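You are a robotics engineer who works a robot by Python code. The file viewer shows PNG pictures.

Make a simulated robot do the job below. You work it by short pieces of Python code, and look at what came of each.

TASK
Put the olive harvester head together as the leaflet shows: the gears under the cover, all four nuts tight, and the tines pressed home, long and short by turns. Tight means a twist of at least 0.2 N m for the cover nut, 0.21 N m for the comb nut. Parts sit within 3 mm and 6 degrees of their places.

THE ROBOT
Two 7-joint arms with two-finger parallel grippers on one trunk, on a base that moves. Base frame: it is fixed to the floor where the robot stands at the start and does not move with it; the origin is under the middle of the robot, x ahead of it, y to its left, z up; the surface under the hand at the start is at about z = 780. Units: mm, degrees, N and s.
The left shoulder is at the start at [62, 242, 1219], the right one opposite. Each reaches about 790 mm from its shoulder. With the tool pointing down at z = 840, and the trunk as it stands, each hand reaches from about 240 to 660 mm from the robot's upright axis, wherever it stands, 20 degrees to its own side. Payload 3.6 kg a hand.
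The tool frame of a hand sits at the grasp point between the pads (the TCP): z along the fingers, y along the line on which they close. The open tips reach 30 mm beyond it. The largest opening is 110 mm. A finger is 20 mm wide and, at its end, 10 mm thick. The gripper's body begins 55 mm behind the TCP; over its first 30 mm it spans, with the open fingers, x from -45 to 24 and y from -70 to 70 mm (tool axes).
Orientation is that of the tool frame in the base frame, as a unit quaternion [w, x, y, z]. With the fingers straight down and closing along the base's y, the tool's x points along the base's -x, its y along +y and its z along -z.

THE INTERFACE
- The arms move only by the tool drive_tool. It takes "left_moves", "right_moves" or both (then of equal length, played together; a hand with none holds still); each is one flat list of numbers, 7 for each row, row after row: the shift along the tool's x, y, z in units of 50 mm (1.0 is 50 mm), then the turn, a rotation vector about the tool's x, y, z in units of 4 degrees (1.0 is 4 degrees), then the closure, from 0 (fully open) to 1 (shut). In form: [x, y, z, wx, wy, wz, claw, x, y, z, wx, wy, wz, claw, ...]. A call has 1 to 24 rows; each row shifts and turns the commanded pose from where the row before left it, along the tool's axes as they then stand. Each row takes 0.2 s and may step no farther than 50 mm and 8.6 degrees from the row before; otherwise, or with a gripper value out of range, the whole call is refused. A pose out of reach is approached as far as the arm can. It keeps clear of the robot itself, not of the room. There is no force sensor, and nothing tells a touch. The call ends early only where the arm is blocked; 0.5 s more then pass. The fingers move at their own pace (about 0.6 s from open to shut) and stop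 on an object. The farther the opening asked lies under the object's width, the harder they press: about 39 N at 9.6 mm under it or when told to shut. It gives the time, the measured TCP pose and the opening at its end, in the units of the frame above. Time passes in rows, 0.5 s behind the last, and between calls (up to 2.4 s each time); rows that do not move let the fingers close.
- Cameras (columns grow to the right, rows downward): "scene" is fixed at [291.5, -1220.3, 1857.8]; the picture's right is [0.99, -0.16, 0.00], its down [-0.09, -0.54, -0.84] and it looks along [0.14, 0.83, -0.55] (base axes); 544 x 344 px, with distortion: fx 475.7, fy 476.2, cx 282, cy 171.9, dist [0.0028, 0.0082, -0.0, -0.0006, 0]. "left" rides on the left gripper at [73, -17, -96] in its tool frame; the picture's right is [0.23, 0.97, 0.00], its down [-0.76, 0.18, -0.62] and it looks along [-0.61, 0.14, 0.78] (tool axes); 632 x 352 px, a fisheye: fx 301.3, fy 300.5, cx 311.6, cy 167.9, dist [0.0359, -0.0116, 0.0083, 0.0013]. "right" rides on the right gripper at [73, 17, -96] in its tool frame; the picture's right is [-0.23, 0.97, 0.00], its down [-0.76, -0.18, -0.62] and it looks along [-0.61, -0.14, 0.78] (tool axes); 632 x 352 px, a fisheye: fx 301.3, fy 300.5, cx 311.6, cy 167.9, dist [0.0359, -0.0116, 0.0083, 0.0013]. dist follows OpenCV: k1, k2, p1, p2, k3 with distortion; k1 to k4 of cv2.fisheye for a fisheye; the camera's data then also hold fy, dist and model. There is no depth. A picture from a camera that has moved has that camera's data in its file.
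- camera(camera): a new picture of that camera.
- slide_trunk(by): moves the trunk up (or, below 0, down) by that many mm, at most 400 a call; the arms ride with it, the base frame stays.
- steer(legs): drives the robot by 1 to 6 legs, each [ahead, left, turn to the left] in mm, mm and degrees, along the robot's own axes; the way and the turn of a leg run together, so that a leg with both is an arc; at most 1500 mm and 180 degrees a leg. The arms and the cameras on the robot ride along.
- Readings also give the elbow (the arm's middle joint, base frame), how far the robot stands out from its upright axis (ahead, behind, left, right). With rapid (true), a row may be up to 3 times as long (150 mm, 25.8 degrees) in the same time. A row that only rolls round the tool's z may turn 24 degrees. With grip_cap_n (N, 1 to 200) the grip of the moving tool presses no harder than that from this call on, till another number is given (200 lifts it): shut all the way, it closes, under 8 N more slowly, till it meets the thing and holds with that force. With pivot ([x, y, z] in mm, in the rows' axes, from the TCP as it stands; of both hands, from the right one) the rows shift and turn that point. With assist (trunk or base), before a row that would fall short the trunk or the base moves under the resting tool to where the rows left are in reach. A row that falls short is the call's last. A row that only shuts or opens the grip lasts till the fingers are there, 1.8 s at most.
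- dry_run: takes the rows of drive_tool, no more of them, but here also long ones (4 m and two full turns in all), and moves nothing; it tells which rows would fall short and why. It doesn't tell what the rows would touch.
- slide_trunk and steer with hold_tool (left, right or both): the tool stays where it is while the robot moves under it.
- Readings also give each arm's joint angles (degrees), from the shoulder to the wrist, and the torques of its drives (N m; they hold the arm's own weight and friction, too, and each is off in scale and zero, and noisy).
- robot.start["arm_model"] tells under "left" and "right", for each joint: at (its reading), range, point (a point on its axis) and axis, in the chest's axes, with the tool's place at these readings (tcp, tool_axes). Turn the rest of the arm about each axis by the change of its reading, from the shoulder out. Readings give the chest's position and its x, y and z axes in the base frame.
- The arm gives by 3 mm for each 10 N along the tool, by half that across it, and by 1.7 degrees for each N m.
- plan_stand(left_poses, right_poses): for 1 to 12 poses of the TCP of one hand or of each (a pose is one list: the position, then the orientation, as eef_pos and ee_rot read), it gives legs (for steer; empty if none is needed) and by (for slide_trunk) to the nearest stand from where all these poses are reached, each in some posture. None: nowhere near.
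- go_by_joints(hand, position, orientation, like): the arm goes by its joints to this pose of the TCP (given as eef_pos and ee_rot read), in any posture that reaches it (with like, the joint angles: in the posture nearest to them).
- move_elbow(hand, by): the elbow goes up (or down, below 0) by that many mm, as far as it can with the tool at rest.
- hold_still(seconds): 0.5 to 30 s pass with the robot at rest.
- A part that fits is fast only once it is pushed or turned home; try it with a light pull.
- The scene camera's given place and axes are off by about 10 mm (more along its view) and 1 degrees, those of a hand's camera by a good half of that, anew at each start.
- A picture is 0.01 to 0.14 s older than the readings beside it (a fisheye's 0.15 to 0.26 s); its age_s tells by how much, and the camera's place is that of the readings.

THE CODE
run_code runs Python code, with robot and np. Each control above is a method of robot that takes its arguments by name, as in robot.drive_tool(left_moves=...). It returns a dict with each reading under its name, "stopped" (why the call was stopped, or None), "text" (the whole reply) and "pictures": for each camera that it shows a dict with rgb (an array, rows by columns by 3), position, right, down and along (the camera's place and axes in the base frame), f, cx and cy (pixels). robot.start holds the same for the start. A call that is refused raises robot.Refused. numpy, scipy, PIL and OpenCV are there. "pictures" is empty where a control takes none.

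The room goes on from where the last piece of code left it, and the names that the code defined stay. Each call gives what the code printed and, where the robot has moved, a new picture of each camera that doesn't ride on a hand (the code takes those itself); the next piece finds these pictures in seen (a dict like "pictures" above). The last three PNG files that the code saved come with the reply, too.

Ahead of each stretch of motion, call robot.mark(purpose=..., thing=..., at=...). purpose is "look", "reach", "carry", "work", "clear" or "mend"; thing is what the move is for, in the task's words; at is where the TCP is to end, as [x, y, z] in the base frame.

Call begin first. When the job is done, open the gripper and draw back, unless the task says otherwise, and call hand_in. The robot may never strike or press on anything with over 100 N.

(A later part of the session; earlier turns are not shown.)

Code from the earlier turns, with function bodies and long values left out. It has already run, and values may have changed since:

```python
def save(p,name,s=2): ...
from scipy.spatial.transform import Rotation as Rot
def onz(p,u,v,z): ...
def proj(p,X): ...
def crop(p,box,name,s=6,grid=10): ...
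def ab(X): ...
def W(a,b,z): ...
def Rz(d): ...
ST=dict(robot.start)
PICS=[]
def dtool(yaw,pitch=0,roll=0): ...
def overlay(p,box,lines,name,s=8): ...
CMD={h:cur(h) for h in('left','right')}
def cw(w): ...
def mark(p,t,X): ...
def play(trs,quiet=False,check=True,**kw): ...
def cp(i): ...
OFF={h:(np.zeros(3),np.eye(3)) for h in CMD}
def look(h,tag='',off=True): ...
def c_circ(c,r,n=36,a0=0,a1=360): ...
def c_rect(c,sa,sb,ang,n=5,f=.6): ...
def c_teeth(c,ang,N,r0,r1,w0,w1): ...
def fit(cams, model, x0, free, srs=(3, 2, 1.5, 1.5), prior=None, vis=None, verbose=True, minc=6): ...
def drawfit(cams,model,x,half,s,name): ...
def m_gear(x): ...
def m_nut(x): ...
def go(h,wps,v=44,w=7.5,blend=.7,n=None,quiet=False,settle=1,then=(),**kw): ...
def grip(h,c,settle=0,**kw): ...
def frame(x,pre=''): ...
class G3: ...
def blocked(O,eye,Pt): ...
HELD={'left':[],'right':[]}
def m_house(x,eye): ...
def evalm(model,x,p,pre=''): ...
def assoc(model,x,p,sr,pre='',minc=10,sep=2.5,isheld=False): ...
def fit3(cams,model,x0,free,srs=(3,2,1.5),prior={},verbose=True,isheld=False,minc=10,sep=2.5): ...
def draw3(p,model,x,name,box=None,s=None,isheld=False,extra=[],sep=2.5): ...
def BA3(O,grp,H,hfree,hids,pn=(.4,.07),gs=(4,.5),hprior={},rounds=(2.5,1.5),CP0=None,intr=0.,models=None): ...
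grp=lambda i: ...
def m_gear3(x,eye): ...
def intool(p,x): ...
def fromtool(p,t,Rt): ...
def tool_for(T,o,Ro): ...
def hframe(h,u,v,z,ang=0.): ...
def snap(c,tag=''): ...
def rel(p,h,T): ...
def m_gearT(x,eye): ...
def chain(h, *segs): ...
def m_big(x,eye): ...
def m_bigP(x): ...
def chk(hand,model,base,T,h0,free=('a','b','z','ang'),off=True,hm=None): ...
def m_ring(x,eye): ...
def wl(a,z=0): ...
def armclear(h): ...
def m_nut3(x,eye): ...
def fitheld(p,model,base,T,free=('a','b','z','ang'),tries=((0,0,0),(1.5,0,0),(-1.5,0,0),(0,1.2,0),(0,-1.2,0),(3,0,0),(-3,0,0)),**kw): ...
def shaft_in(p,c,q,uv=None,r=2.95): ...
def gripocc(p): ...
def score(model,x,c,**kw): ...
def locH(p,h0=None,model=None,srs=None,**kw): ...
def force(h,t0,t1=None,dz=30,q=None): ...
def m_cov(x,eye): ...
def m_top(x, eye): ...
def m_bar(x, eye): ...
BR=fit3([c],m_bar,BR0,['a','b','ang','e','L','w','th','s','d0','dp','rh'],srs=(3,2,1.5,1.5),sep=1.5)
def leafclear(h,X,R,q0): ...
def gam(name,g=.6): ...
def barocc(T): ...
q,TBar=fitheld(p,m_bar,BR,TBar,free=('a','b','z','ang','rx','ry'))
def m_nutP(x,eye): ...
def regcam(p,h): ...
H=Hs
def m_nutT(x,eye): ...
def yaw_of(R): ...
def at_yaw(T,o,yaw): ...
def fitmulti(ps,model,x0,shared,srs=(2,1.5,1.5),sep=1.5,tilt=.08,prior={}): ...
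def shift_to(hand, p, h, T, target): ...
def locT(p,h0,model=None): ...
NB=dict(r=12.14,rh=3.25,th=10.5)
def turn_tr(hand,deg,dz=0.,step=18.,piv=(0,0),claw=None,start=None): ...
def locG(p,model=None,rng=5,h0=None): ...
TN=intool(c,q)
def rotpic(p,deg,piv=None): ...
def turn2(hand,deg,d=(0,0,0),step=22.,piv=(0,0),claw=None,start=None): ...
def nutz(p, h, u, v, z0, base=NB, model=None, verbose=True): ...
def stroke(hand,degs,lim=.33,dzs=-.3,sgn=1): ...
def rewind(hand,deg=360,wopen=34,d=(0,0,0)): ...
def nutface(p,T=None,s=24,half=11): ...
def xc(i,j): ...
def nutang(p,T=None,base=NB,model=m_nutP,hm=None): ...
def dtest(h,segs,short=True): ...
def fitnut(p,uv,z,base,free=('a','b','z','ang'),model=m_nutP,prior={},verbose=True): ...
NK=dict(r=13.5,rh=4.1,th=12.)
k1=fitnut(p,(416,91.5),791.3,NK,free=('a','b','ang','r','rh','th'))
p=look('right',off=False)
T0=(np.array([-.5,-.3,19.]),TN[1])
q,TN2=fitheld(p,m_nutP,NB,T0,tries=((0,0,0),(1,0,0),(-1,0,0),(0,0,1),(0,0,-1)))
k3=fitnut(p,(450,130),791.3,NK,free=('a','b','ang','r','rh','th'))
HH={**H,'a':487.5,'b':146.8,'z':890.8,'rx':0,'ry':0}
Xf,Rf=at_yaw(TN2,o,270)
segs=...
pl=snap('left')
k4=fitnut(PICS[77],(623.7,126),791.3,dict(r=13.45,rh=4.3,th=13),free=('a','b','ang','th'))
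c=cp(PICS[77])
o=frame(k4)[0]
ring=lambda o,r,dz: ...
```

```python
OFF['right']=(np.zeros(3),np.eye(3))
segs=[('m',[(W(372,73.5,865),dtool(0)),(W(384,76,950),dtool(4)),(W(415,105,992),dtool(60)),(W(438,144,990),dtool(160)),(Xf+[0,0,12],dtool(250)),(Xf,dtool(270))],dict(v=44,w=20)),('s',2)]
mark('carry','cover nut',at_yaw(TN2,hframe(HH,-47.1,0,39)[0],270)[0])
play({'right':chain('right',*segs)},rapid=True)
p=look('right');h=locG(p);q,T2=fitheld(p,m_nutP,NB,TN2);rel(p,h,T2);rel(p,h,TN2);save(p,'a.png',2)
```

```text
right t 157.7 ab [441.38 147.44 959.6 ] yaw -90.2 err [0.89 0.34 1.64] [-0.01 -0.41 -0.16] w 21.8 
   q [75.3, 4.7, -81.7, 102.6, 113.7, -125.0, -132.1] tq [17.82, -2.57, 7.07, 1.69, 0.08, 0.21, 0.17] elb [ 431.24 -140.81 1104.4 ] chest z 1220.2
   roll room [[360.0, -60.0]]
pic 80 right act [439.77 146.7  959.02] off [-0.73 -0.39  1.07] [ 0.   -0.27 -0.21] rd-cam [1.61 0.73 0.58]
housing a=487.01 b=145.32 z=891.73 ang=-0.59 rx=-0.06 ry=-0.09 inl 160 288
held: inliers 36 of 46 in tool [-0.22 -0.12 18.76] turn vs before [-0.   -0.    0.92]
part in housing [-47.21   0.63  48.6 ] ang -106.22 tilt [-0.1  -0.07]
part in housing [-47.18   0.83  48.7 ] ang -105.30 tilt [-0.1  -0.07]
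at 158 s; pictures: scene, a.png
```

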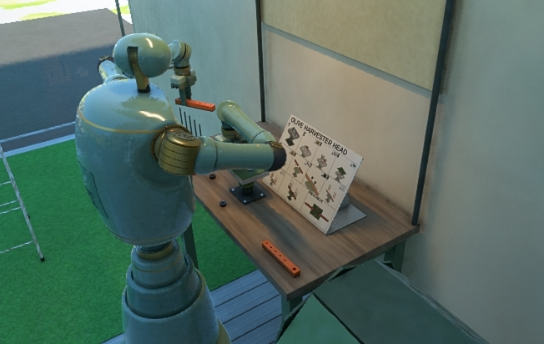

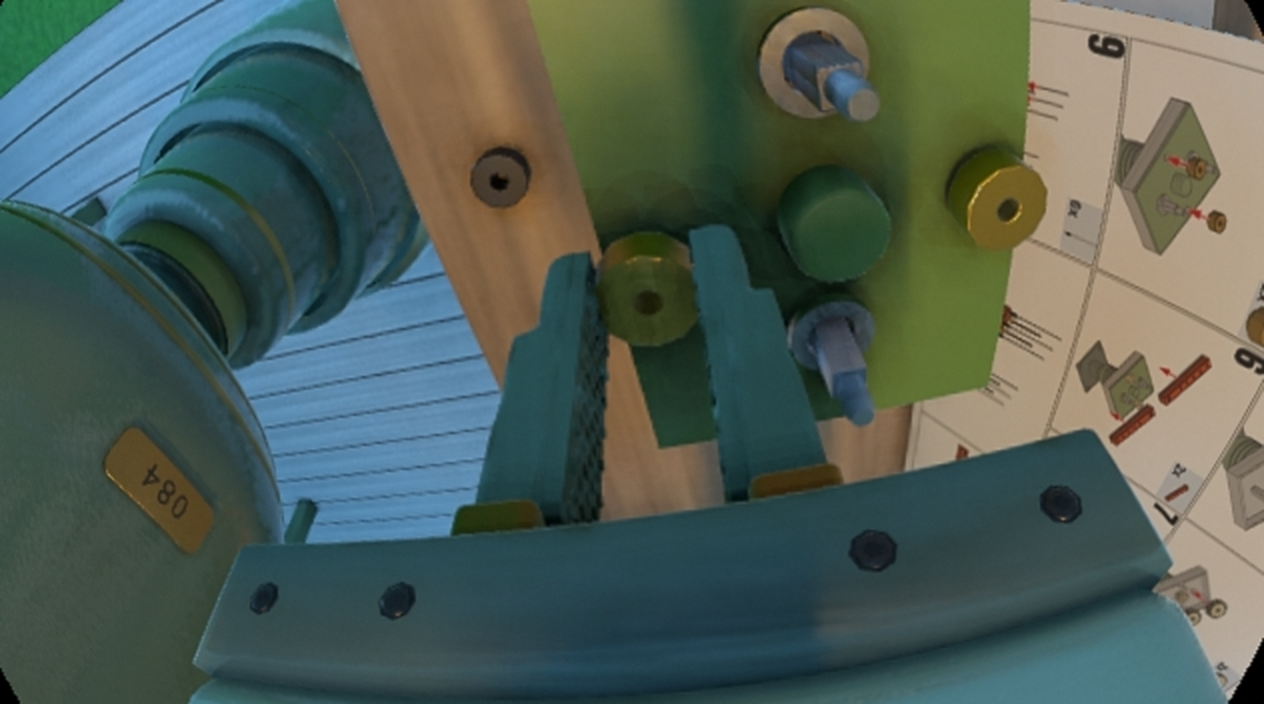

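```python
c=cp(p);o=hframe(h,47.1,0,34.5)[0]
overlay(c,(460,60,535,135),[(ring(o,12.4,0),'red'),(ring(o,12.4,-11),'cyan'),(ring(o,12.4,-15.4),'yellow')],'b.png',12)
crop(p,(460,60,535,135),'a.png',12,5)
nutz(p,h,47.1,0,34.5,verbose=True)
```

```text
nut [47.1  -0.   33.94] ang 3.2 inl 54 72
at 158 s; pictures: b.png, a.png
```

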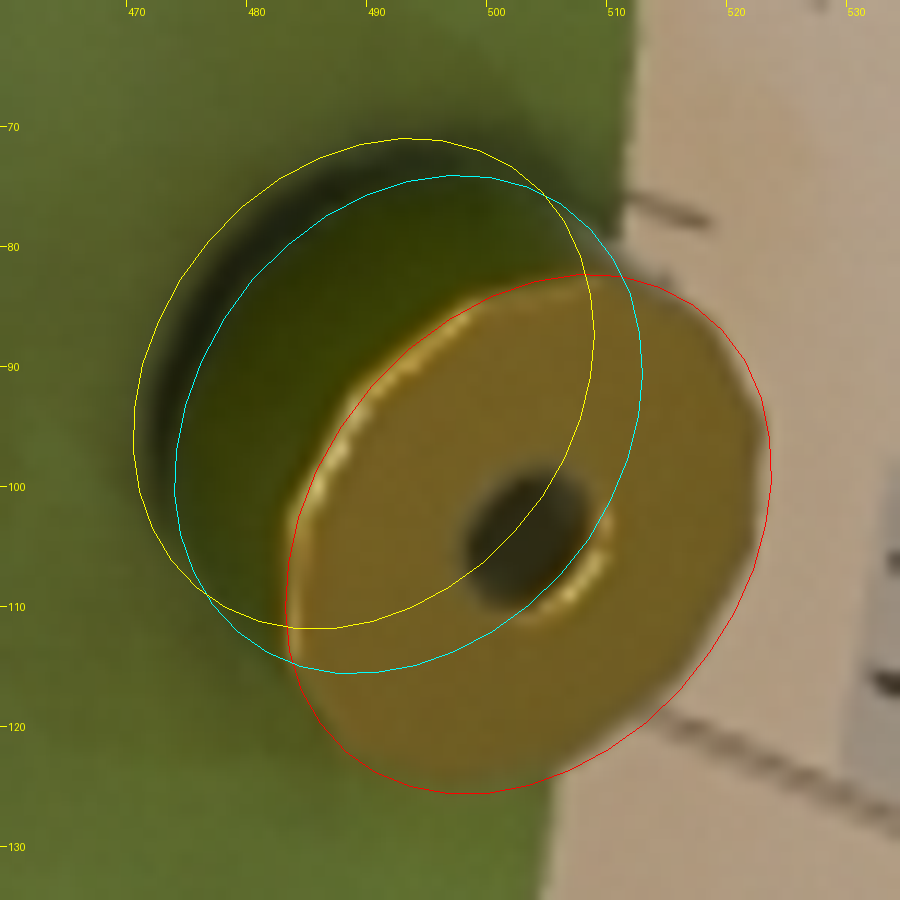

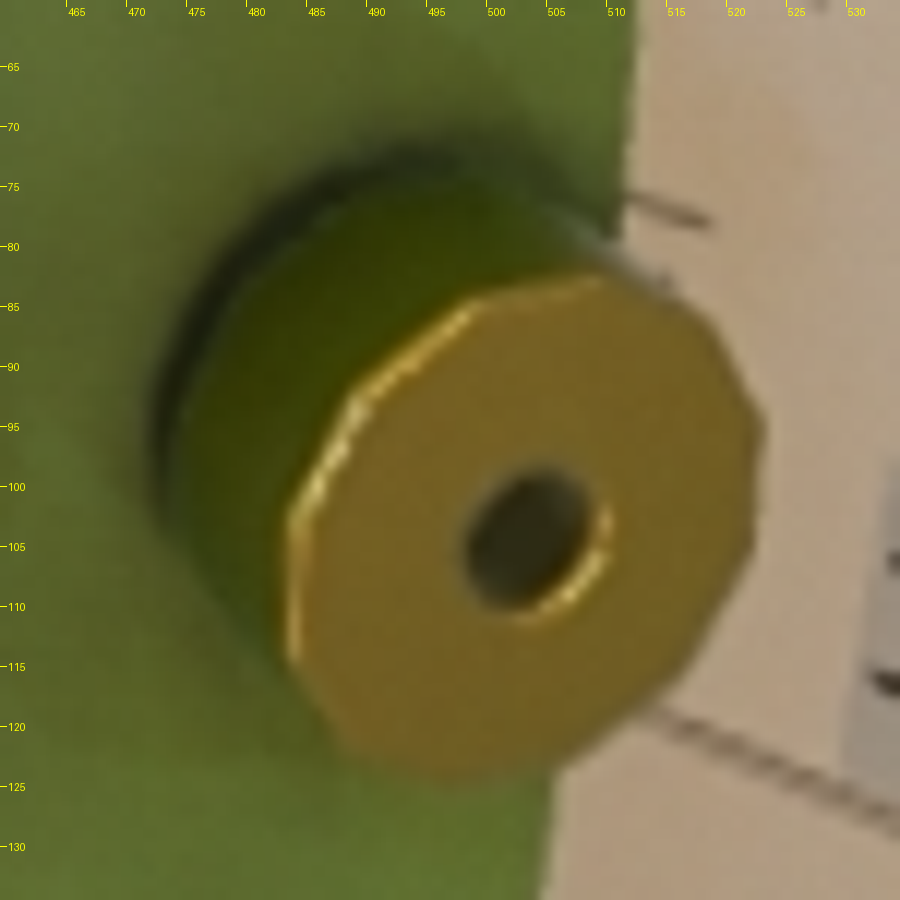

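```python
t0=np.array(ST['right_joint torques'])
Xt,Rt_=shift_to('right',p,h,T2,(-47.1,0,39.3))
go('right',[(Xt,Rt_)],n=3,settle=1)
force('right',t0)
p=look('right',off=False);h=locG(p);q,T3=fitheld(p,m_nutP,NB,T2);rel(p,h,T3);save(p,'a.png',2)
```

```text
right t 158.5 ab [438.97 146.01 954.8 ] yaw -90.1 err [-1.64 -0.44  6.14] [ 0.16 -0.03 -0.1 ] w 21.8 
   q [74.6, 4.8, -81.7, 102.2, 113.0, -124.7, -132.8] tq [13.01, -2.67, 3.91, 0.9, -0.2, 0.3, 0.15] elb [ 431.58 -141.74 1101.1 ] chest z 1220.7
   roll room [[360.0, -50.0]]
force on the world (a,b,z) [  1.1   2.3 -13.2] resid [-1.17 -0.93  0.19  0.68 -0.02 -0.06 -0.02]
pic 81 right act [439.03 145.28 955.4 ] off [-1.58 -1.17  6.74] [ 0.12  0.15 -0.1 ] rd-cam [-0.06  0.73 -0.6 ]
housing a=486.51 b=145.39 z=891.44 ang=-0.29 rx=-0.04 ry=0.38 inl 160 282
held: inliers 35 of 48 in tool [-0.13 -0.14 18.61] turn vs before [-0.   0.   1.1]
part in housing [-47.96  -0.48  45.04] ang -107.50 tilt [-0.13 -0.17]
at 159 s; pictures: scene, a.png
```

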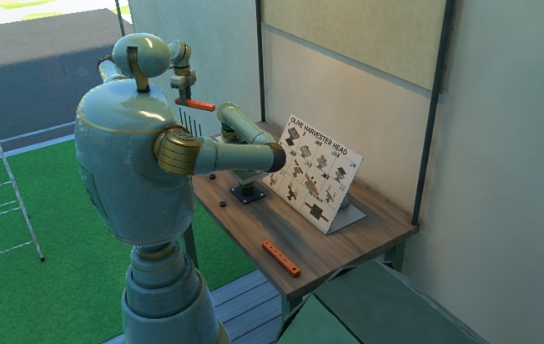

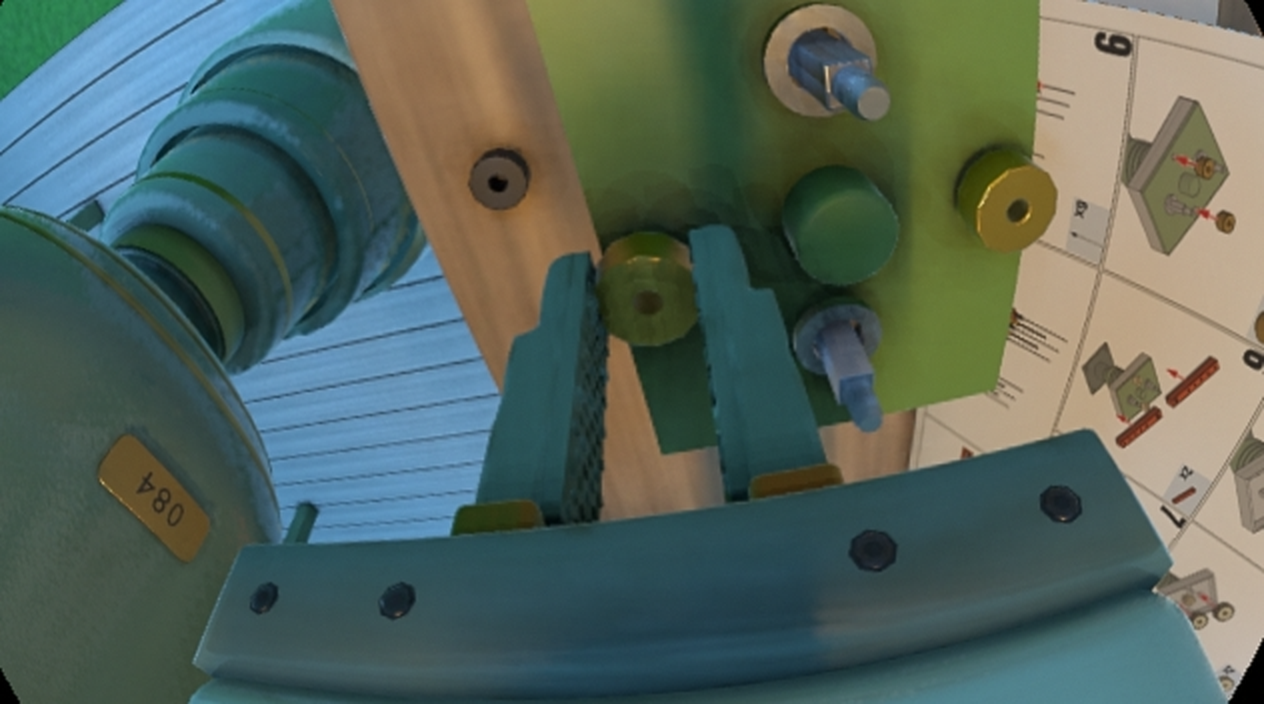

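```python
mark('work','cover nut',Xt)
tr=turn2('right',14,(.55,.4,4.6),step=7);tr+=[tr[-1]]
play({'right':tr})
force('right',t0)
p=look('right',off=False);h=locG(p);q,T3=fitheld(p,m_nutP,NB,T2);rel(p,h,T3);rel(p,h,T2);
```

```text
right t 159.7 ab [440.7  147.86 955.5 ] yaw -103.9 err [-0.47  1.01  2.24] [0.1  0.05 0.05] w 21.1 
   q [75.9, 4.9, -82.7, 102.1, 113.2, -123.0, -119.6] tq [16.99, -3.4, 7.2, 1.36, -0.04, 0.2, 0.07] elb [ 432.09 -138.45 1109.1 ] chest z 1220.1
   roll room [[350.0, -70.0]]
force on the world (a,b,z) [ 0.5  0.8 -1.3] resid [-0.6  -0.81  0.32 -0.13  0.01 -0.04 -0.1 ]
pic 82 right act [440.24 146.2  955.62] off [-0.92 -0.65  2.36] [0.06 0.17 0.06] rd-cam [ 0.46  1.66 -0.12]
housing a=486.46 b=145.83 z=891.95 ang=-0.32 rx=-0.02 ry=-0.15 inl 142 275
held: inliers 32 of 45 in tool [-0.31 -0.26 19.15] turn vs before [-0.    0.02  5.69]
part in housing [-46.49  -0.12  44.64] ang -125.91 tilt [ 0.38 -0.13]
part in housing [-46.33  -0.07  45.03] ang -120.22 tilt [ 0.39 -0.11]
at 160 s; pictures: scene
```

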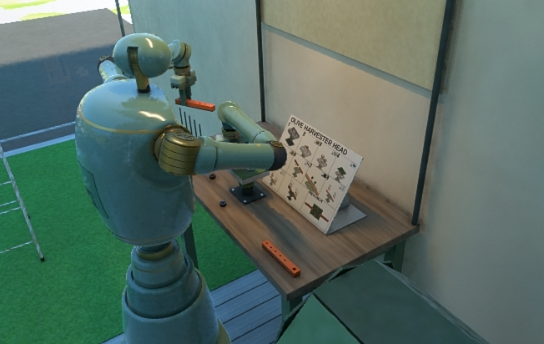

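```python
TN2=(np.array([-.25,-.2,18.8]),T3[1])
tr=turn2('right',8,(-.6,.1,0),step=8);tr+=turn2('right',22,(0,0,-3.),step=8,start=tr[-1][:2]);tr+=[tr[-1]]
play({'right':tr})
force('right',t0)
p=look('right',off=False);h=locG(p);q,T3=fitheld(p,m_nutP,NB,TN2);rel(p,h,T3);rel(p,h,TN2);
```

```text
right t 161.1 ab [441.66 148.3  952.  ] yaw -133.9 err [1.1  1.35 1.74] [0.07 0.25 0.12] w 21.1 
   q [79.5, 5.1, -86.8, 101.7, 112.5, -116.5, -92.4] tq [17.67, -2.38, 7.44, 1.07, -0.11, 0.07, 0.09] elb [ 439.34 -142.31 1129.7 ] chest z 1220.1
   roll room [[320.0, -100.0]]
force on the world (a,b,z) [ 0.9 -0.1 -0.3] resid [-0.32 -0.12  0.38 -0.34  0.01 -0.01 -0.08]
pic 83 right act [440.64 147.49 951.22] off [0.08 0.54 0.96] [0.05 0.24 0.19] rd-cam [1.02 0.81 0.78]
housing a=484.09 b=144.87 z=891.00 ang=-0.46 rx=-0.03 ry=0.01 inl 50 242
held: inliers 33 of 45 in tool [-1.03 -0.44 20.34] turn vs before [-0.   -0.01 -1.73]
part in housing [-44.58   1.82  39.88] ang -153.91 tilt [ 0.28 -0.15]
part in housing [-43.87   2.22  41.42] ang -155.64 tilt [ 0.27 -0.15]
at 161 s; pictures: scene
```

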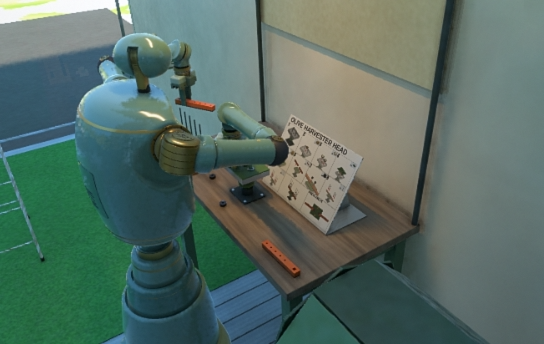

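```python
_m_top0=m_top
def m_top(x,eye):
    g=_m_top0(x,eye)
    for u in x.get('nuts',[]):
        g.ring([u,0,34.1],12.35,24);g.ring([u,0,34.1],3.25,12);g.cyl((u,0),12.3,19,34.1,-.3)
    return g
H['nuts']=[47.1];H.update(a=486.8,b=146.,z=891.2)
def locL(p,lags=(0,2,4,6),**kw):
    import io,contextlib
    best=None
    for d in lags:
        pr=rotpic(p,d) if d else p
        with contextlib.redirect_stdout(io.StringIO()): h=locG(pr,**kw)
        s=score(kw.get('model') or m_top,h,cp(pr))
        if best is None or s[0]>best[0][0]:best=(s,pr,h,d)
        if s[0]>.45*s[1]:break
    s,pr,h,d=best;print('lag',d,'housing',' '.join(f'{k}={h[k]:.2f}' for k in('a','b','z','ang','rx','ry')),'inl',int(s[0]),int(s[1]));return pr,h
pr,h=locL(p);rel(pr,h,TN2);draw3(cp(pr),m_top,h,'a.png',box=(200,0,632,280),s=3)
```

```text
lag 2 housing a=486.37 b=145.81 z=890.33 ang=-1.77 rx=0.04 ry=0.06 inl 121 235
part in housing [-46.2    0.24  42.05] ang -152.34 tilt [ 0.23 -0.07]
at 161 s; pictures: a.png
```

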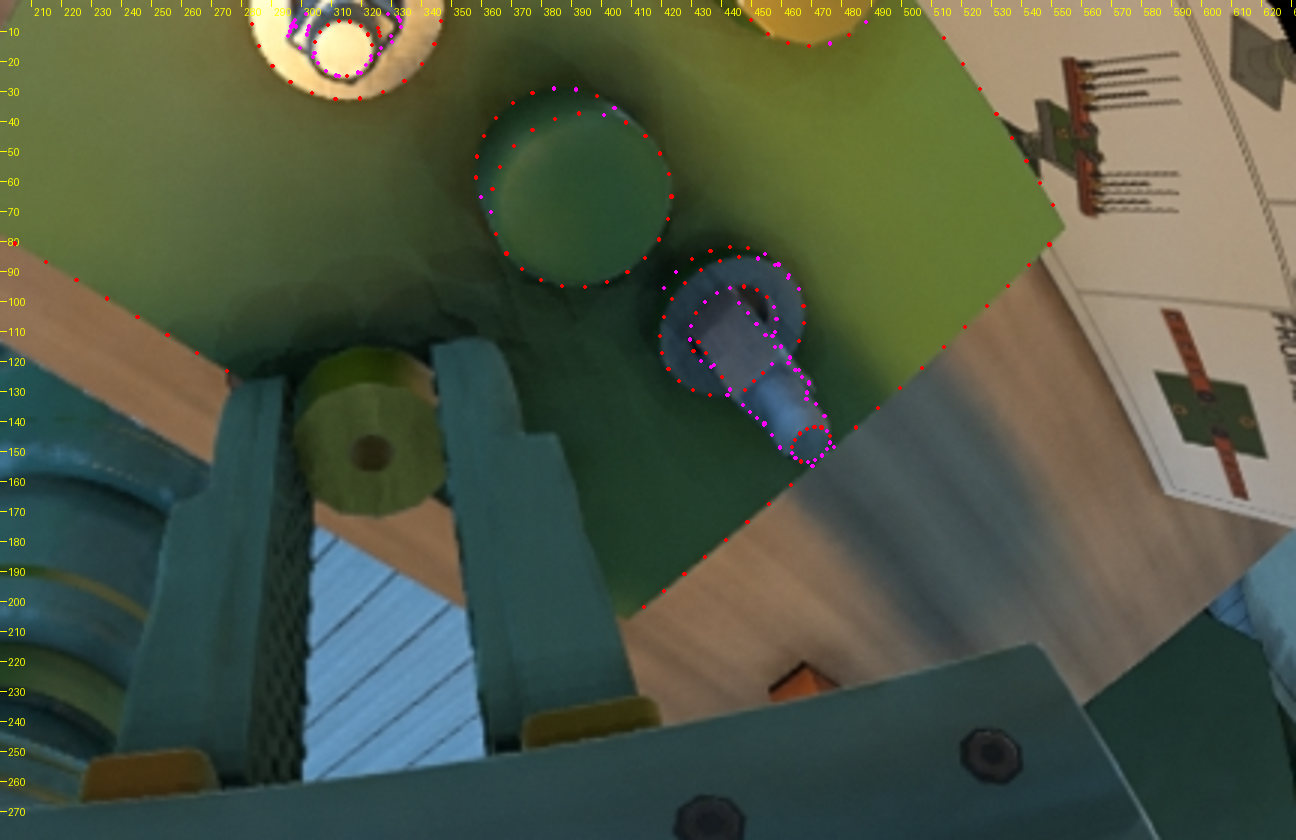

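```python
mark('work','cover nut',CMD['right'][0]-[0,0,4.5])
tr=turn2('right',130,(0,0,-4.3))
play({'right':tr},rapid=True)
p=look('right',off=False);pr,h=locL(p);rel(pr,h,TN2);nutz(pr,h,-47.1,0,38.5);
```

```text
right t 162.9 ab [441.27 148.15 949.4 ] yaw 95.9 err [0.7  1.2  3.44] [ 0.09  0.07 -0.09] w 21.1 
   q [93.3, 4.2, -100.7, 101.8, 113.0, -95.5, 30.8] tq [17.49, -0.53, 5.56, -0.35, -0.09, -0.27, 0.1] elb [ 451.17 -138.79 1193.5 ] chest z 1220.2
   roll room [[190.0, -230.0]]
pic 84 right act [440.73 147.64 947.65] off [0.16 0.69 1.69] [ 0.35  0.01 -0.15] rd-cam [0.54 0.51 1.75]
lag 4 housing a=487.61 b=146.28 z=889.07 ang=-2.87 rx=0.06 ry=-0.02 inl 120 264
part in housing [-46.75  -0.56  39.8 ] ang 80.43 tilt [-0.   -0.28]
nut [-46.81   0.01  38.58] ang 17.0 inl 39 45
at 163 s; pictures: scene
```

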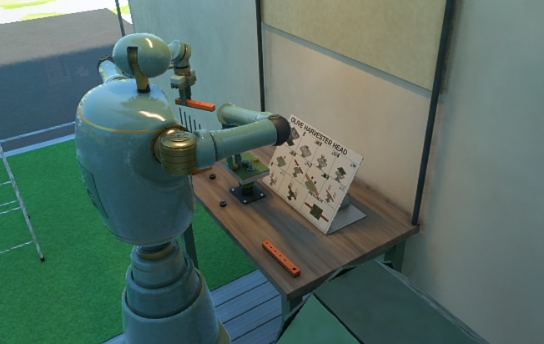

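```python
stroke('right',[180],dzs=0)
p=look('right',off=False);pr,h=locL(p);rel(pr,h,TN2);nutz(pr,h,-47.1,0,38.);save(p,'a.png',2)
```

```text
t 165.1 yaw -84 tq [-0.25, -0.21, 0.16] lag -0.25 w 21.0 err [1.83 1.01 3.34] j7 173.6 [[10.0, -360.0]]
pic 85 right act [440.41 146.89 948.16] off [-0.15 -0.06  2.2 ] [ 0.34  0.5  -0.12] rd-cam [1.98 1.07 1.14]
lag 0 housing a=487.07 b=144.10 z=890.54 ang=-2.39 rx=0.01 ry=-0.03 inl 154 236
part in housing [-47.04   0.68  38.85] ang -104.03 tilt [ 0.63 -0.33]
nut [-47.1    0.    37.74] ang 13.2 inl 37 45
at 165 s; pictures: scene, a.png
```

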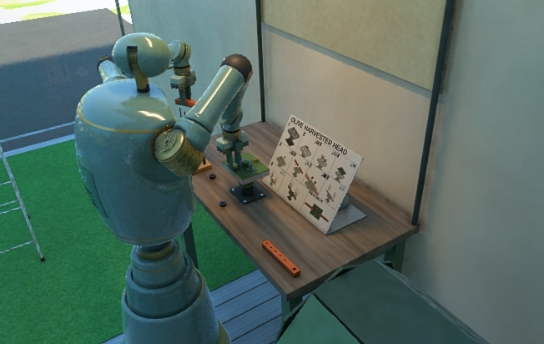

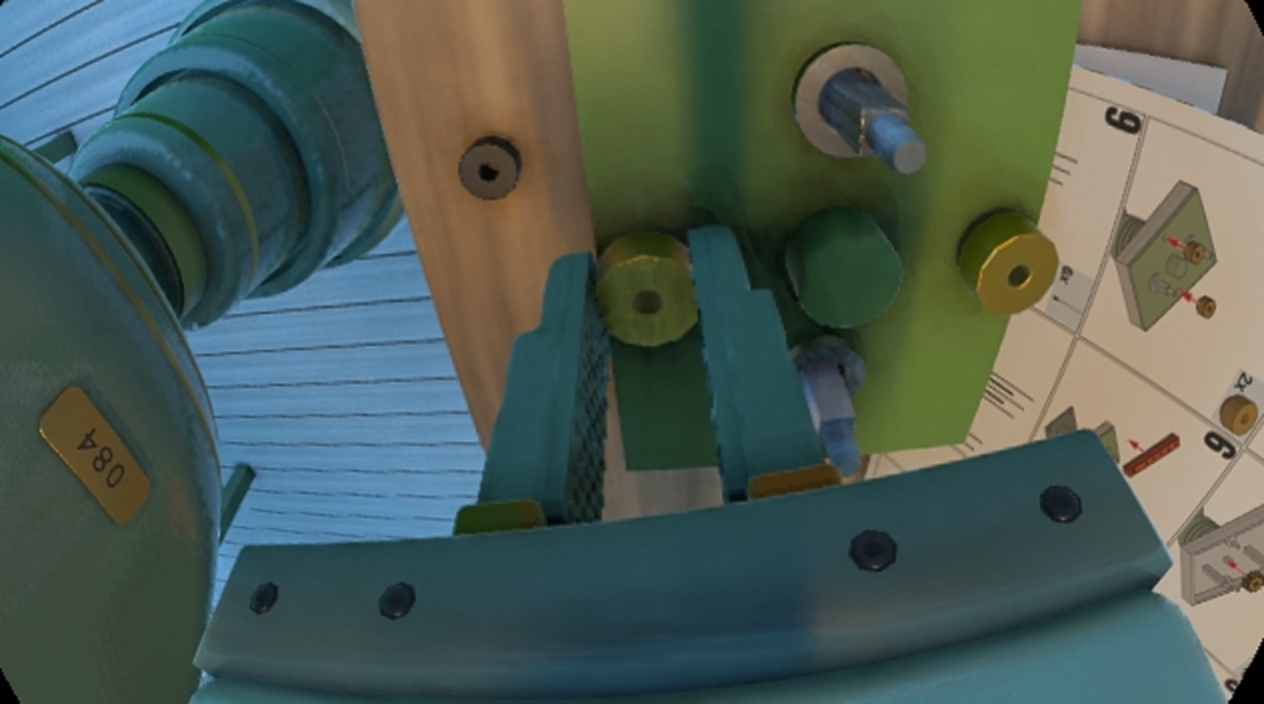

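```python
mark('work','cover nut',CMD['right'][0]-[0,0,3])
for k in range(3):
    rewind('right',360,d=(0.2,0,0.3 if k==0 else 0))
    done=stroke('right',[360] if k<2 else [240,120],dzs=-.33)
    p=look('right',off=False);pr,h=locL(p);q=nutz(pr,h,-47.1,0,36.7-k)
    if done:break
save(p,'a.png',2)
```

```text
regripped t 169.2 w 21.9 tq7 0.12 err [1.56 0.61 3.04]
t 173.3 yaw -84 tq [-0.19, 0.01, 0.18] lag -0.40 w 21.3 err [ 0.37 -0.06  2.43] j7 173.1 [[10.0, -360.0]]
pic 86 right act [441.73 145.04 948.43] off [ 0.96 -1.91  3.16] [ 0.31  0.2  -0.37] rd-cam [-0.59  1.85 -0.73]
lag 0 housing a=488.55 b=143.06 z=892.18 ang=-1.74 rx=0.01 ry=-0.16 inl 149 238
nut [-47.09   0.    36.78] ang 14.2 inl 38 47
regripped t 177.6 w 21.2 tq7 0.17 err [-0.15 -1.01  2.63]
t 181.7 yaw -84 tq [0.12, 0.14, 0.16] lag -0.34 w 21.2 err [ 0.37 -0.59  2.02] j7 173.8 [[10.0, -360.0]]
pic 87 right act [439.55 145.28 945.34] off [-1.41 -1.67  1.06] [ 0.14  0.1  -0.35] rd-cam [1.78 1.08 0.96]
lag 0 housing a=486.25 b=144.03 z=890.51 ang=-1.89 rx=0.00 ry=-0.04 inl 155 238
nut [-47.1    0.    35.76] ang 12.6 inl 38 45
regripped t 186.0 w 21.2 tq7 0.13 err [ 0.25 -0.41  1.52]
t 188.8 yaw 36 tq [0.5, -0.39, 0.19] lag -0.24 w 21.2 err [0.15 1.29 0.68] j7 81.3 [[130.0, -270.0]]
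t 190.7 yaw -84 tq [-0.07, 0.39, 0.12] lag -0.34 w 21.2 err [-0.49  0.37  1.91] j7 173.7 [[10.0, -360.0]]
pic 88 right act [441.16 145.44 943.73] off [-0.   -1.51  0.44] [ 0.22  0.11 -0.37] rd-cam [-0.49  1.88  1.47]
lag 0 housing a=487.87 b=144.02 z=890.45 ang=-2.10 rx=0.08 ry=-0.03 inl 143 233
nut [-47.1    0.    34.82] ang 13.3 inl 37 45
at 191 s; pictures: scene, a.png
```

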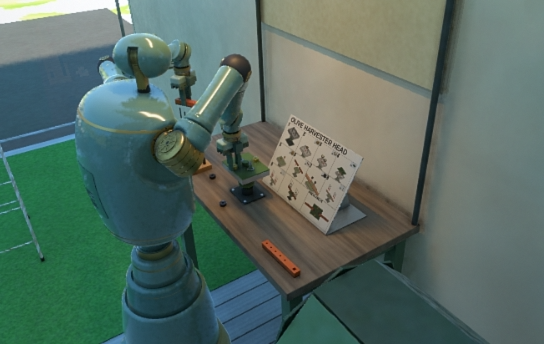

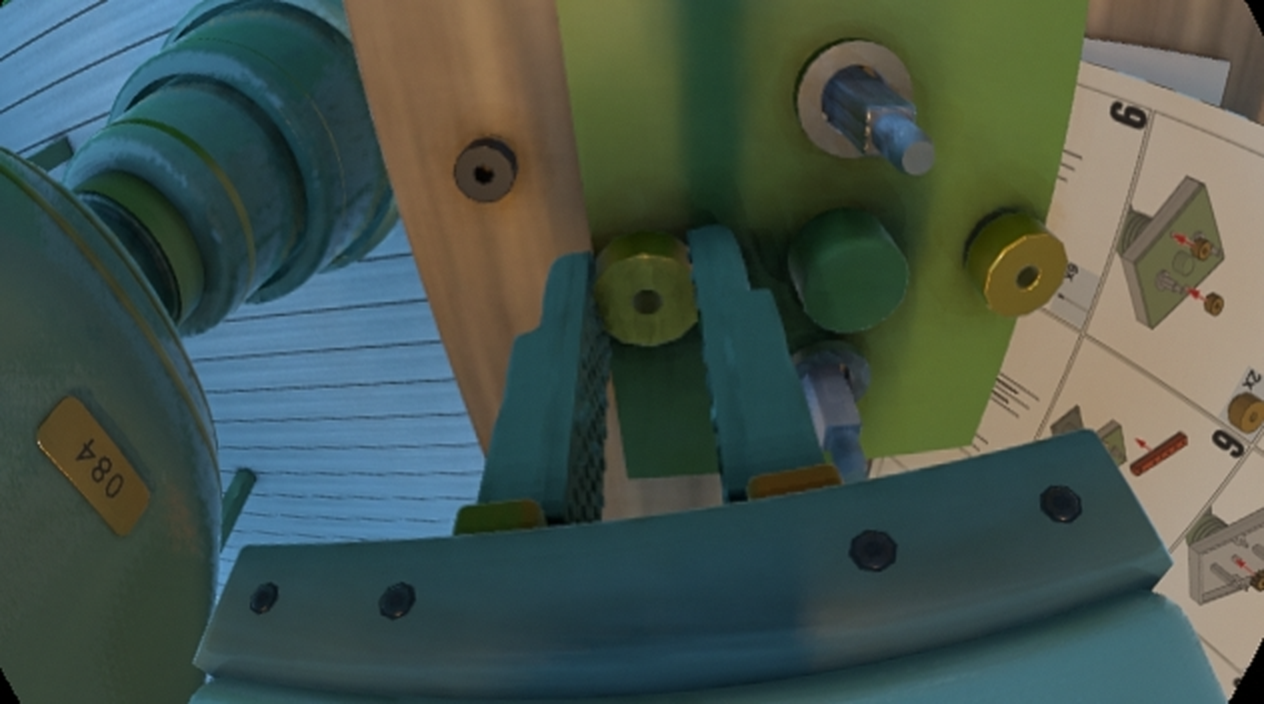

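```python
import io,contextlib
def inhand_ang(p,T,base=NB,model=m_nutP):
    best=None;c=cp(p)
    for an in(0,10,20):
        q=fit3([c],model,{**base,**fromtool(c,T[0],Rz(an)@T[1])},['a','b','z','ang'],sep=0,isheld=True,verbose=False)
        ok,e,n,vis,uv=assoc(model,q,c,1.5,isheld=True,sep=0);sc=np.exp(-(np.abs(((uv[ok]-e)*n).sum(1))/.25)**2).sum()
        if best is None or sc>best[0]:best=(sc,q)
    T2=intool(c,best[1]);a=np.degrees(Rot.from_matrix(T2[1]@T[1].T).as_rotvec())[2];return (a+15)%30-15,T2,best[0]
def snug(hand,degs,T,base=NB,lim=.33):
    for dg in degs:
        hit=stroke(hand,[dg],lim=lim,dzs=-.2)
        p=snap(hand);a,T2,sc=inhand_ang(p,T,base);print('    in hand %.1f'%a,T2[0],'score %.0f'%sc)
        if hit or abs(a)>5:return True
    return False
mark('work','cover nut',CMD['right'][0])
rewind('right',300,d=(0,0,.2))
p=snap('right');a,TN2,sc=inhand_ang(p,TN2);print(a,TN2[0])
print(snug('right',[70,50,50,50,50],TN2))
```

```text
regripped t 194.5 w 22.6 tq7 0.05 err [-0.19  0.78  0.61]
-7.018475611223238 [-1.27 -0.33 18.7 ]
t 195.7 yaw 146 tq [-0.11, -0.2, 0.26] lag 0.55 w 22.6 err [-0.2   1.01  0.63] j7 -22.4 [[240.0, -160.0]]
    in hand 0.4 [-1.22 -0.37 18.58] score 23
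t 196.9 yaw 96 tq [-0.06, -0.19, 0.38] lag 0.32 w 22.6 err [0.06 1.11 0.51] j7 24.7 [[180.0, -210.0]]
    in hand 0.1 [-0.25 -0.16 16.85] score 32
True
at 197 s; pictures: scene
```

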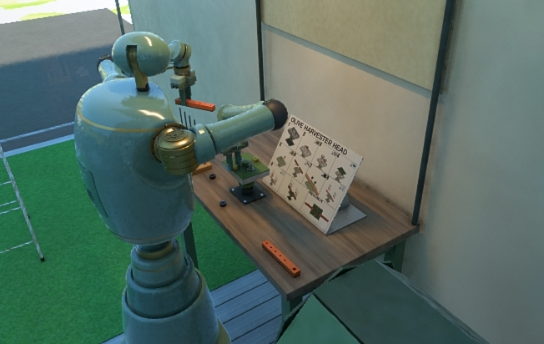

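```python
print(snug('right',[60],TN2))
p=look('right',off=False);pr,h=locL(p);q=nutz(pr,h,-47.1,0,34.2)
```

```text
t 198.0 yaw 36 tq [-0.31, -0.14, 0.5] lag 0.94 w 21.3 err [ 0.17  1.83 -0.29] j7 79.7 [[130.0, -270.0]]
    in hand -0.4 [-1.31 -0.13 16.  ] score 20
True
pic 93 right act [439.03 146.73 942.41] off [-2.13 -0.22 -0.78] [0.09 0.11 0.99] rd-cam [2.3  2.04 0.49]
lag 4 housing a=488.35 b=146.50 z=890.07 ang=-2.30 rx=0.08 ry=-0.02 inl 119 198
nut [-47.1   -0.01  34.39] ang 15.8 inl 34 46
at 198 s; pictures: scene
```

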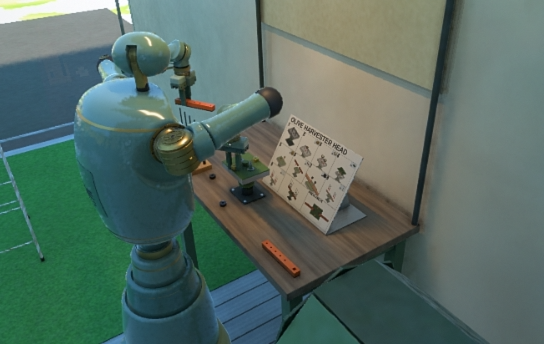

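```python
H['nuts']=[47.1,-47.1];HH={**H,'a':487.2,'b':146.2,'z':891.,'ang':-.35,'rx':0,'ry':0}
OFF['right']=(np.zeros(3),np.eye(3));OFF['left']=(np.zeros(3),np.eye(3))
print(TBar[0],TBar[1],BR,HELD['left'],ab(CMD['left'][0]),yaw_of(CMD['left'][1]))
X,R=CMD['right']
segR=[('g',cw(36)),('m',[(X+[0,0,55],R,cw(36)),(W(420,20,995),dtool(55),cw(50)),(W(388,-240,950),dtool(88),cw(50)),(W(382,-296,872),dtool(91.5),cw(50))],dict(v=44,w=8)),('s',2)]
XL,RL=tool_for(TBar,*hframe(HH,0,-40,86,-90));print(ab(XL),yaw_of(RL))
segL=[('s',3),('m',[(W(450,340,1075),dtool(-75)),(W(482,130,1022),RL),(XL,RL)],dict(v=44,w=8)),('s',2)]
trR=chain('right',*segR);trL=chain('left',*segL)
for i in range(max(len(trR),len(trL))):
    a=trR[min(i,len(trR)-1)];b=trL[min(i,len(trL)-1)];print(i,ab(a[0]).round(),round(yaw_of(a[1])),'|',ab(b[0]).round(),round(yaw_of(b[1])))
```

```text
[33.14  0.93 16.33] [[-1.   -0.02  0.  ]
 [-0.02  1.    0.01]
 [-0.    0.01 -1.  ]] {'a': 382.7990956188291, 'b': -329.20155102287316, 'z': 796.5, 'ang': 91.46241035655163, 'e': 16.0, 'L': 170.0, 'w': 24.0, 'th': 16.0, 's': 10.5, 'd0': 50.0, 'dp': 26.0, 'rh': 2.97} [('b', array([-138.11,  -12.71,   14.34]), array([50.89, 14.29, 39.34]))] [ 426.31  504.54 1084.7 ] -60.138503572846844
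[486.17  73.04 993.3 ] -89.47826668330543
0 [441. 147. 943.] 36 | [ 426.  505. 1085.] -60
1 [441. 145. 964.] 36 | [ 426.  505. 1085.] -60
2 [438. 130. 990.] 39 | [ 426.  505. 1085.] -60
3 [433.  96. 996.] 44 | [ 429.  483. 1083.] -62
4 [426.  55. 996.] 50 | [ 435.  443. 1081.] -66
5 [420.  14. 993.] 55 | [ 441.  403. 1079.] -69
6 [414. -26. 987.] 61 | [ 447.  363. 1076.] -73
7 [409. -67. 980.] 66 | [ 453.  323. 1070.] -76
8 [ 404. -108.  973.] 71 | [ 459.  284. 1061.] -79
9 [ 399. -149.  966.] 76 | [ 464.  245. 1051.] -82
10 [ 394. -189.  958.] 82 | [ 470.  207. 1041.] -84
11 [ 390. -227.  947.] 86 | [ 476.  168. 1031.] -87
12 [ 386. -257.  923.] 89 | [ 481.  130. 1019.] -89
13 [ 383. -283.  891.] 91 | [ 485.   93. 1003.] -89
14 [ 382. -296.  872.] 92 | [486.  73. 993.] -89
15 [ 382. -296.  872.] 92 | [486.  73. 993.] -89
16 [ 382. -296.  872.] 92 | [486.  73. 993.] -89
at 198 s; pictures: none, as the robot has not moved
```

```python
mark('carry','comb bar',XL-[0,0,42])
play({'right':trR,'left':trL});HELD['right']=[]
pR=look('right');pL=look('left');save(pR,'a.png',2);save(pL,'b.png',2);armclear('left')
```

```text
right t 202.1 ab [ 380.89 -295.89  874.2 ] yaw 91.3 err [-1.11  0.11  2.2 ] [-0.1  -0.06 -0.17] w 49.3 
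   q [101.7, 85.6, -129.4, 125.0, 89.3, -73.2, -27.0] tq [9.01, -1.76, 5.7, 1.07, 0.0, 0.17, 0.12] elb [ 184.51 -449.26 1206.3 ] chest z 1225.1
   roll room [[200.0, -140.0]]
left t 202.1 ab [484.5  73.5 994.6] yaw -89.3 err [-1.66  0.45  1.3 ] [ 0.08 -0.05  0.14] w 22.8 
   q [75.0, 7.0, -73.2, 98.7, 119.7, -134.9, 47.0] tq [13.84, -2.29, 7.1, 1.59, 0.0, -0.14, -0.18] elb [ 436.39  351.81 1114.7 ] chest z 1225.1
   roll room [[230.0, -190.0]]
pic 94 right act [ 381.86 -295.14  873.12] off [-0.14  0.86  1.12] [ 0.08 -0.06 -0.2 ] rd-cam [-0.97 -0.75  1.08]
pic 95 left act [484.62  73.14 995.23] off [-1.55  0.09  1.93] [-0.03  0.09  0.06] rd-cam [-0.11  0.36 -0.63]
forearm axis to leaflet edge 289 wrist [ 482.53   73.15 1184.63]
at 202 s; pictures: scene, a.png, b.png
```

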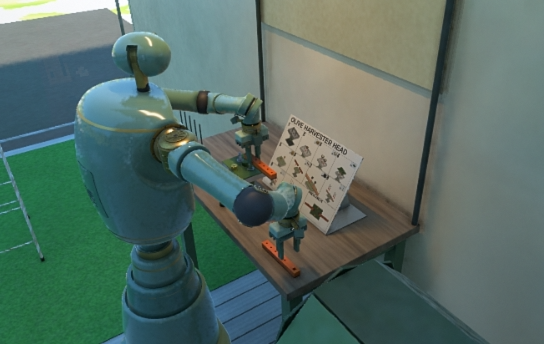

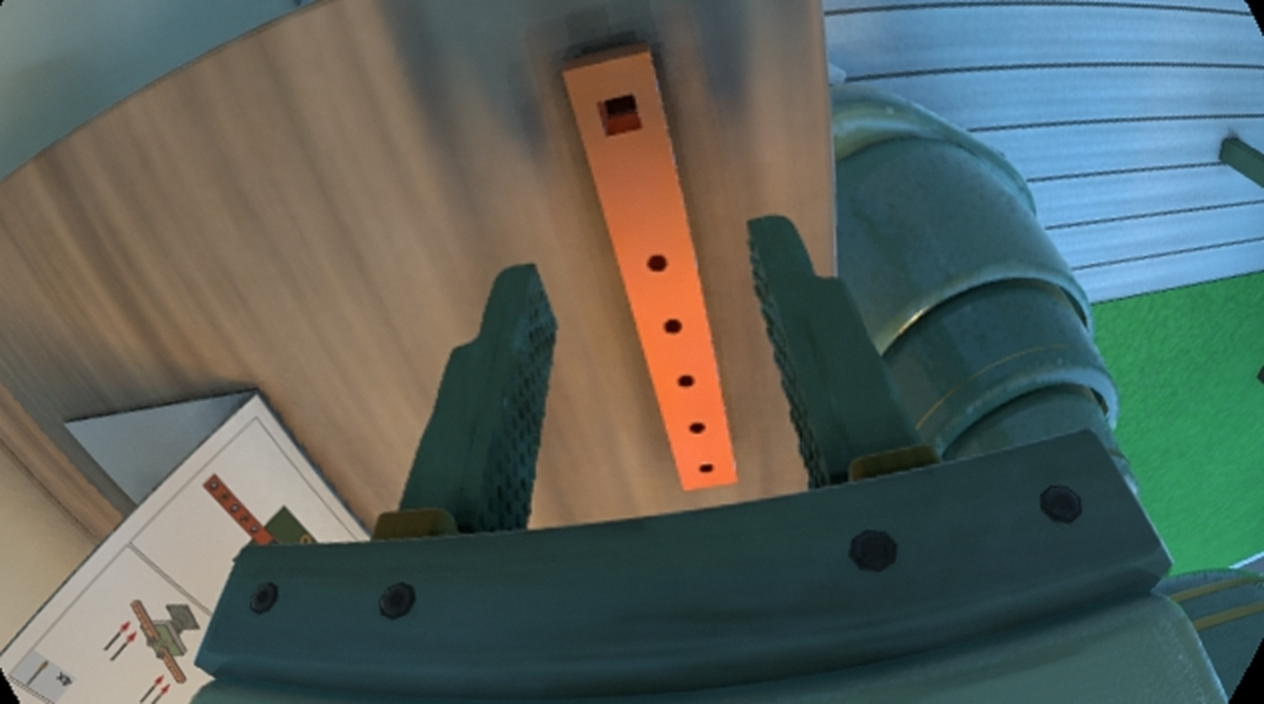

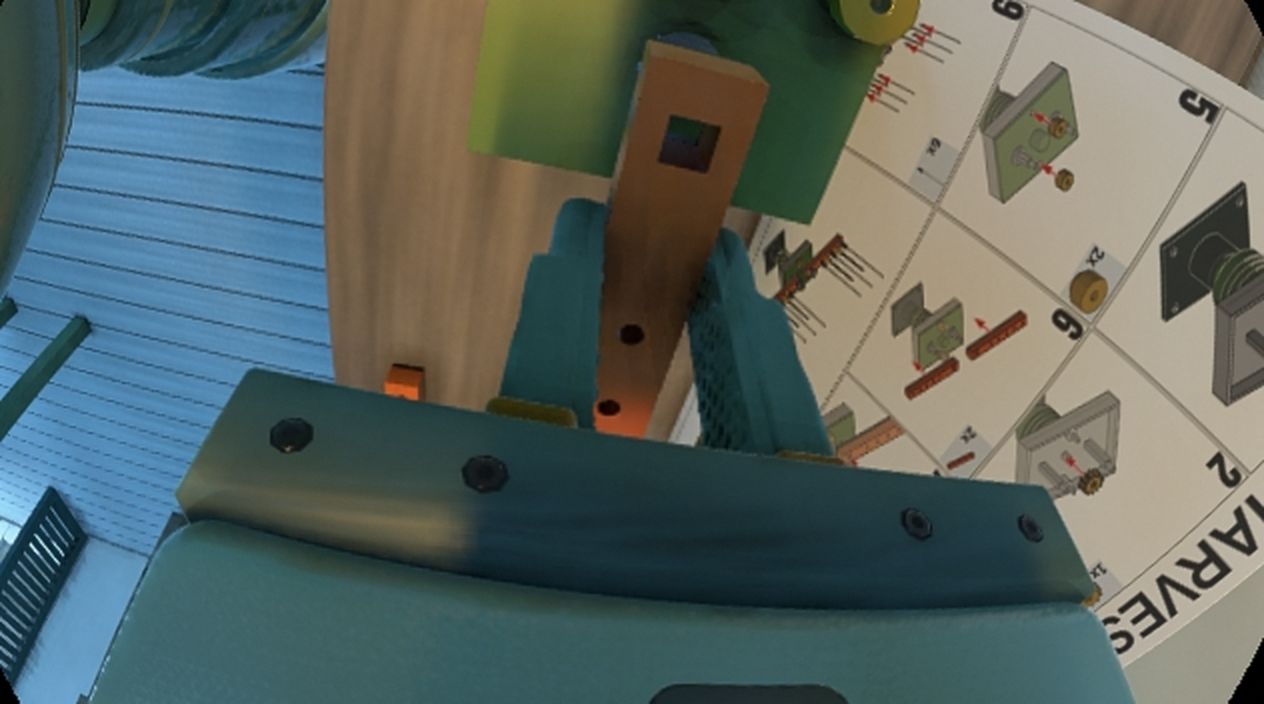

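```python
HELD['left']=barocc(TBar);pL['held']=list(HELD['left'])
h=locG(pL)
qb,TB2=fitheld(pL,m_bar,{**BR,'th':20},TBar,free=('a','b','z','ang','rx','ry'));rel(pL,h,TB2);rel(pL,h,TBar)
draw3(cp(pL),m_top,h,'a.png',box=(220,0,480,130),s=5)
draw3(cp(pL),m_bar,qb,'b.png',box=(280,10,400,230),s=5,isheld=True,sep=0)
b1=fit3([cp(pR)],m_bar,{**BR,'z':799.,'rx':0,'ry':0},['a','b','z','ang'],srs=(6,4,3,2,1.5),sep=0)
b1=fit3([cp(pR)],m_bar,b1,['a','b','ang','e','L','w','s','d0','dp','rh'],sep=0)
draw3(cp(pR),m_bar,b1,'c.png',box=(260,10,390,260),s=4,sep=0)
```

```text
housing a=488.27 b=146.47 z=892.18 ang=-0.25 rx=0.00 ry=0.03 inl 43 51
held: inliers 53 of 64 in tool [33.01  0.52 16.58] turn vs before [-0.83 -0.3  -0.69]
part in housing [ -3.2  -40.33  86.48] ang -89.36 tilt [-0.78  0.32]
part in housing [ -2.79 -40.2   86.73] ang -90.05 tilt [0.06 0.04]
a=383.61(0.05) b=-328.22(0.16) z=800.24(0.21) ang=91.57(0.03) n 114 mad 0.11
a=383.51(0.07) b=-326.80(0.21) ang=91.59(0.05) e=17.72(0.24) L=433.39(72.59) w=24.11(0.13) s=10.12(0.27) d0=50.16(0.35) dp=25.96(0.08) rh=1.33(0.22) n 92 mad 0.15
at 202 s; pictures: a.png, b.png, c.png
```

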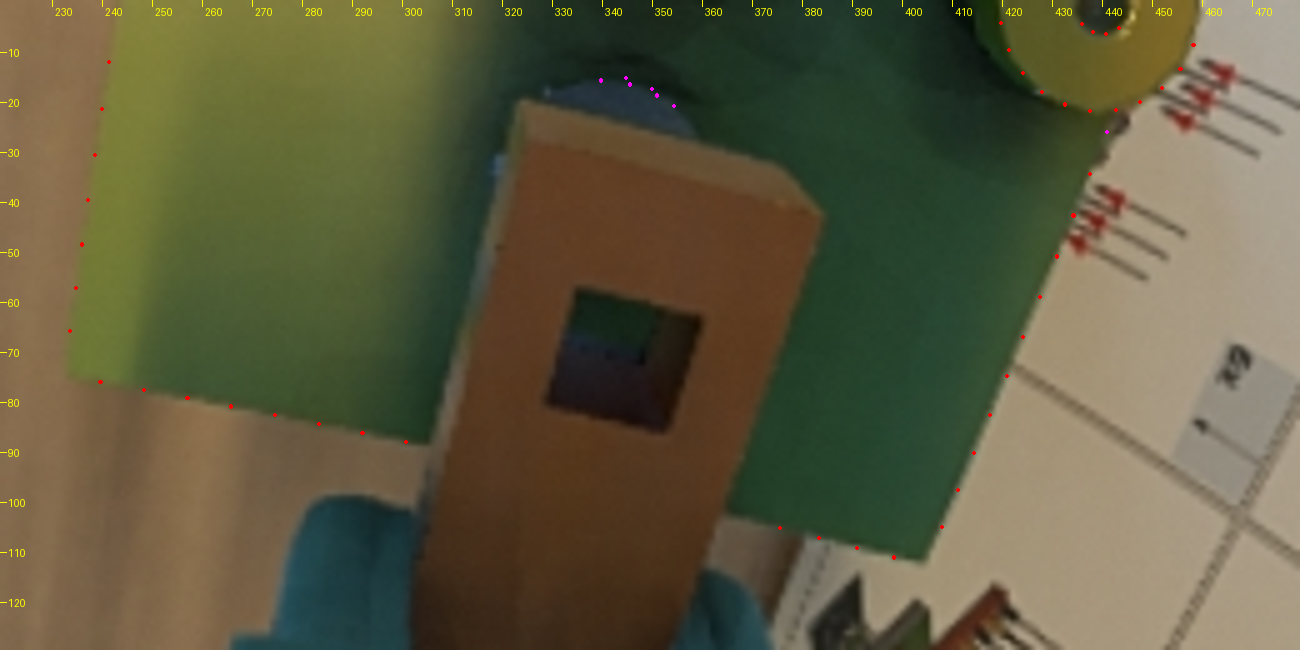

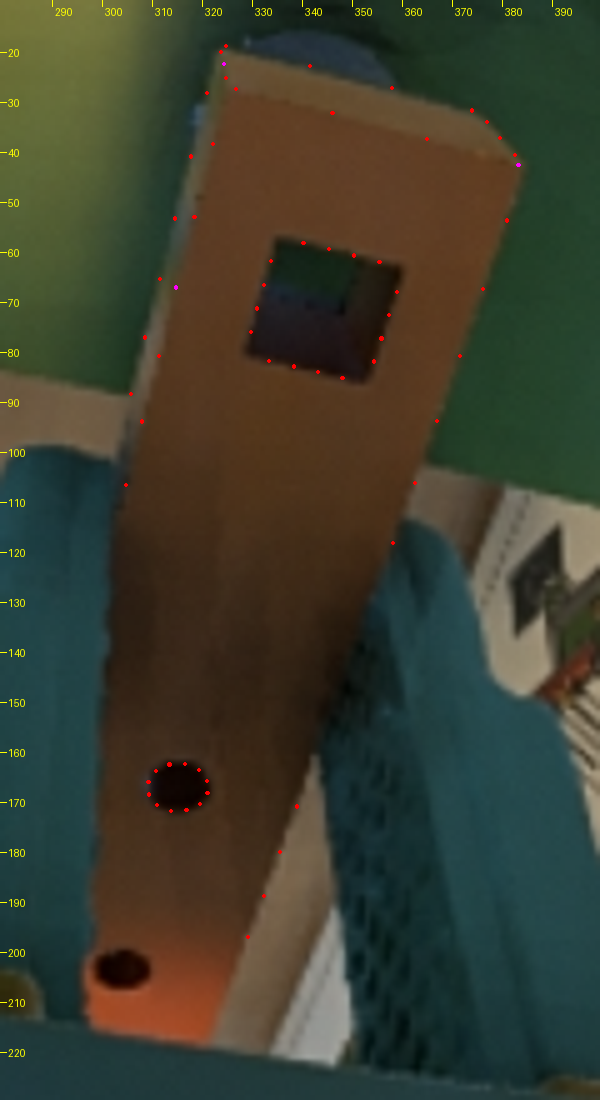

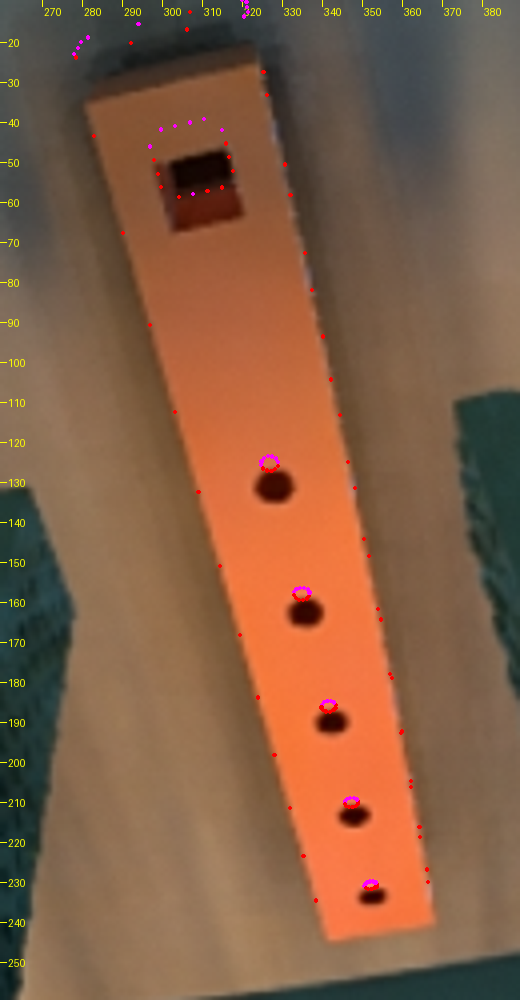

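```python
BR['th']=20.
o=ab(onz(cp(pR),309.5,57.5,800));print(o)
b1=fit3([cp(pR)],m_bar,{**BR,'a':o[0],'b':o[1],'z':800.,'ang':91.57,'rx':0,'ry':0},['a','b','z','ang'],srs=(3,2,1.5),sep=0)
b1x=fit3([cp(pR)],m_bar,b1,['a','b','ang','e','L','w','s','d0','dp','rh','th'],sep=0)
draw3(cp(pR),m_bar,b1,'c.png',box=(260,10,390,260),s=4,sep=0)
```

```text
[ 383.43 -321.72  800.  ]
a=383.54(0.05) b=-321.62(0.08) z=799.19(0.14) ang=91.58(0.03) n 170 mad 0.13
a=383.52(0.05) b=-321.58(0.07) ang=91.59(0.04) e=16.05(0.12) L=313.65(62.65) w=24.19(0.10) s=10.47(0.12) d0=49.84(0.13) dp=26.04(0.06) rh=2.89(0.04) th=15.91(1.28) n 142 mad 0.11
at 202 s; pictures: c.png
```

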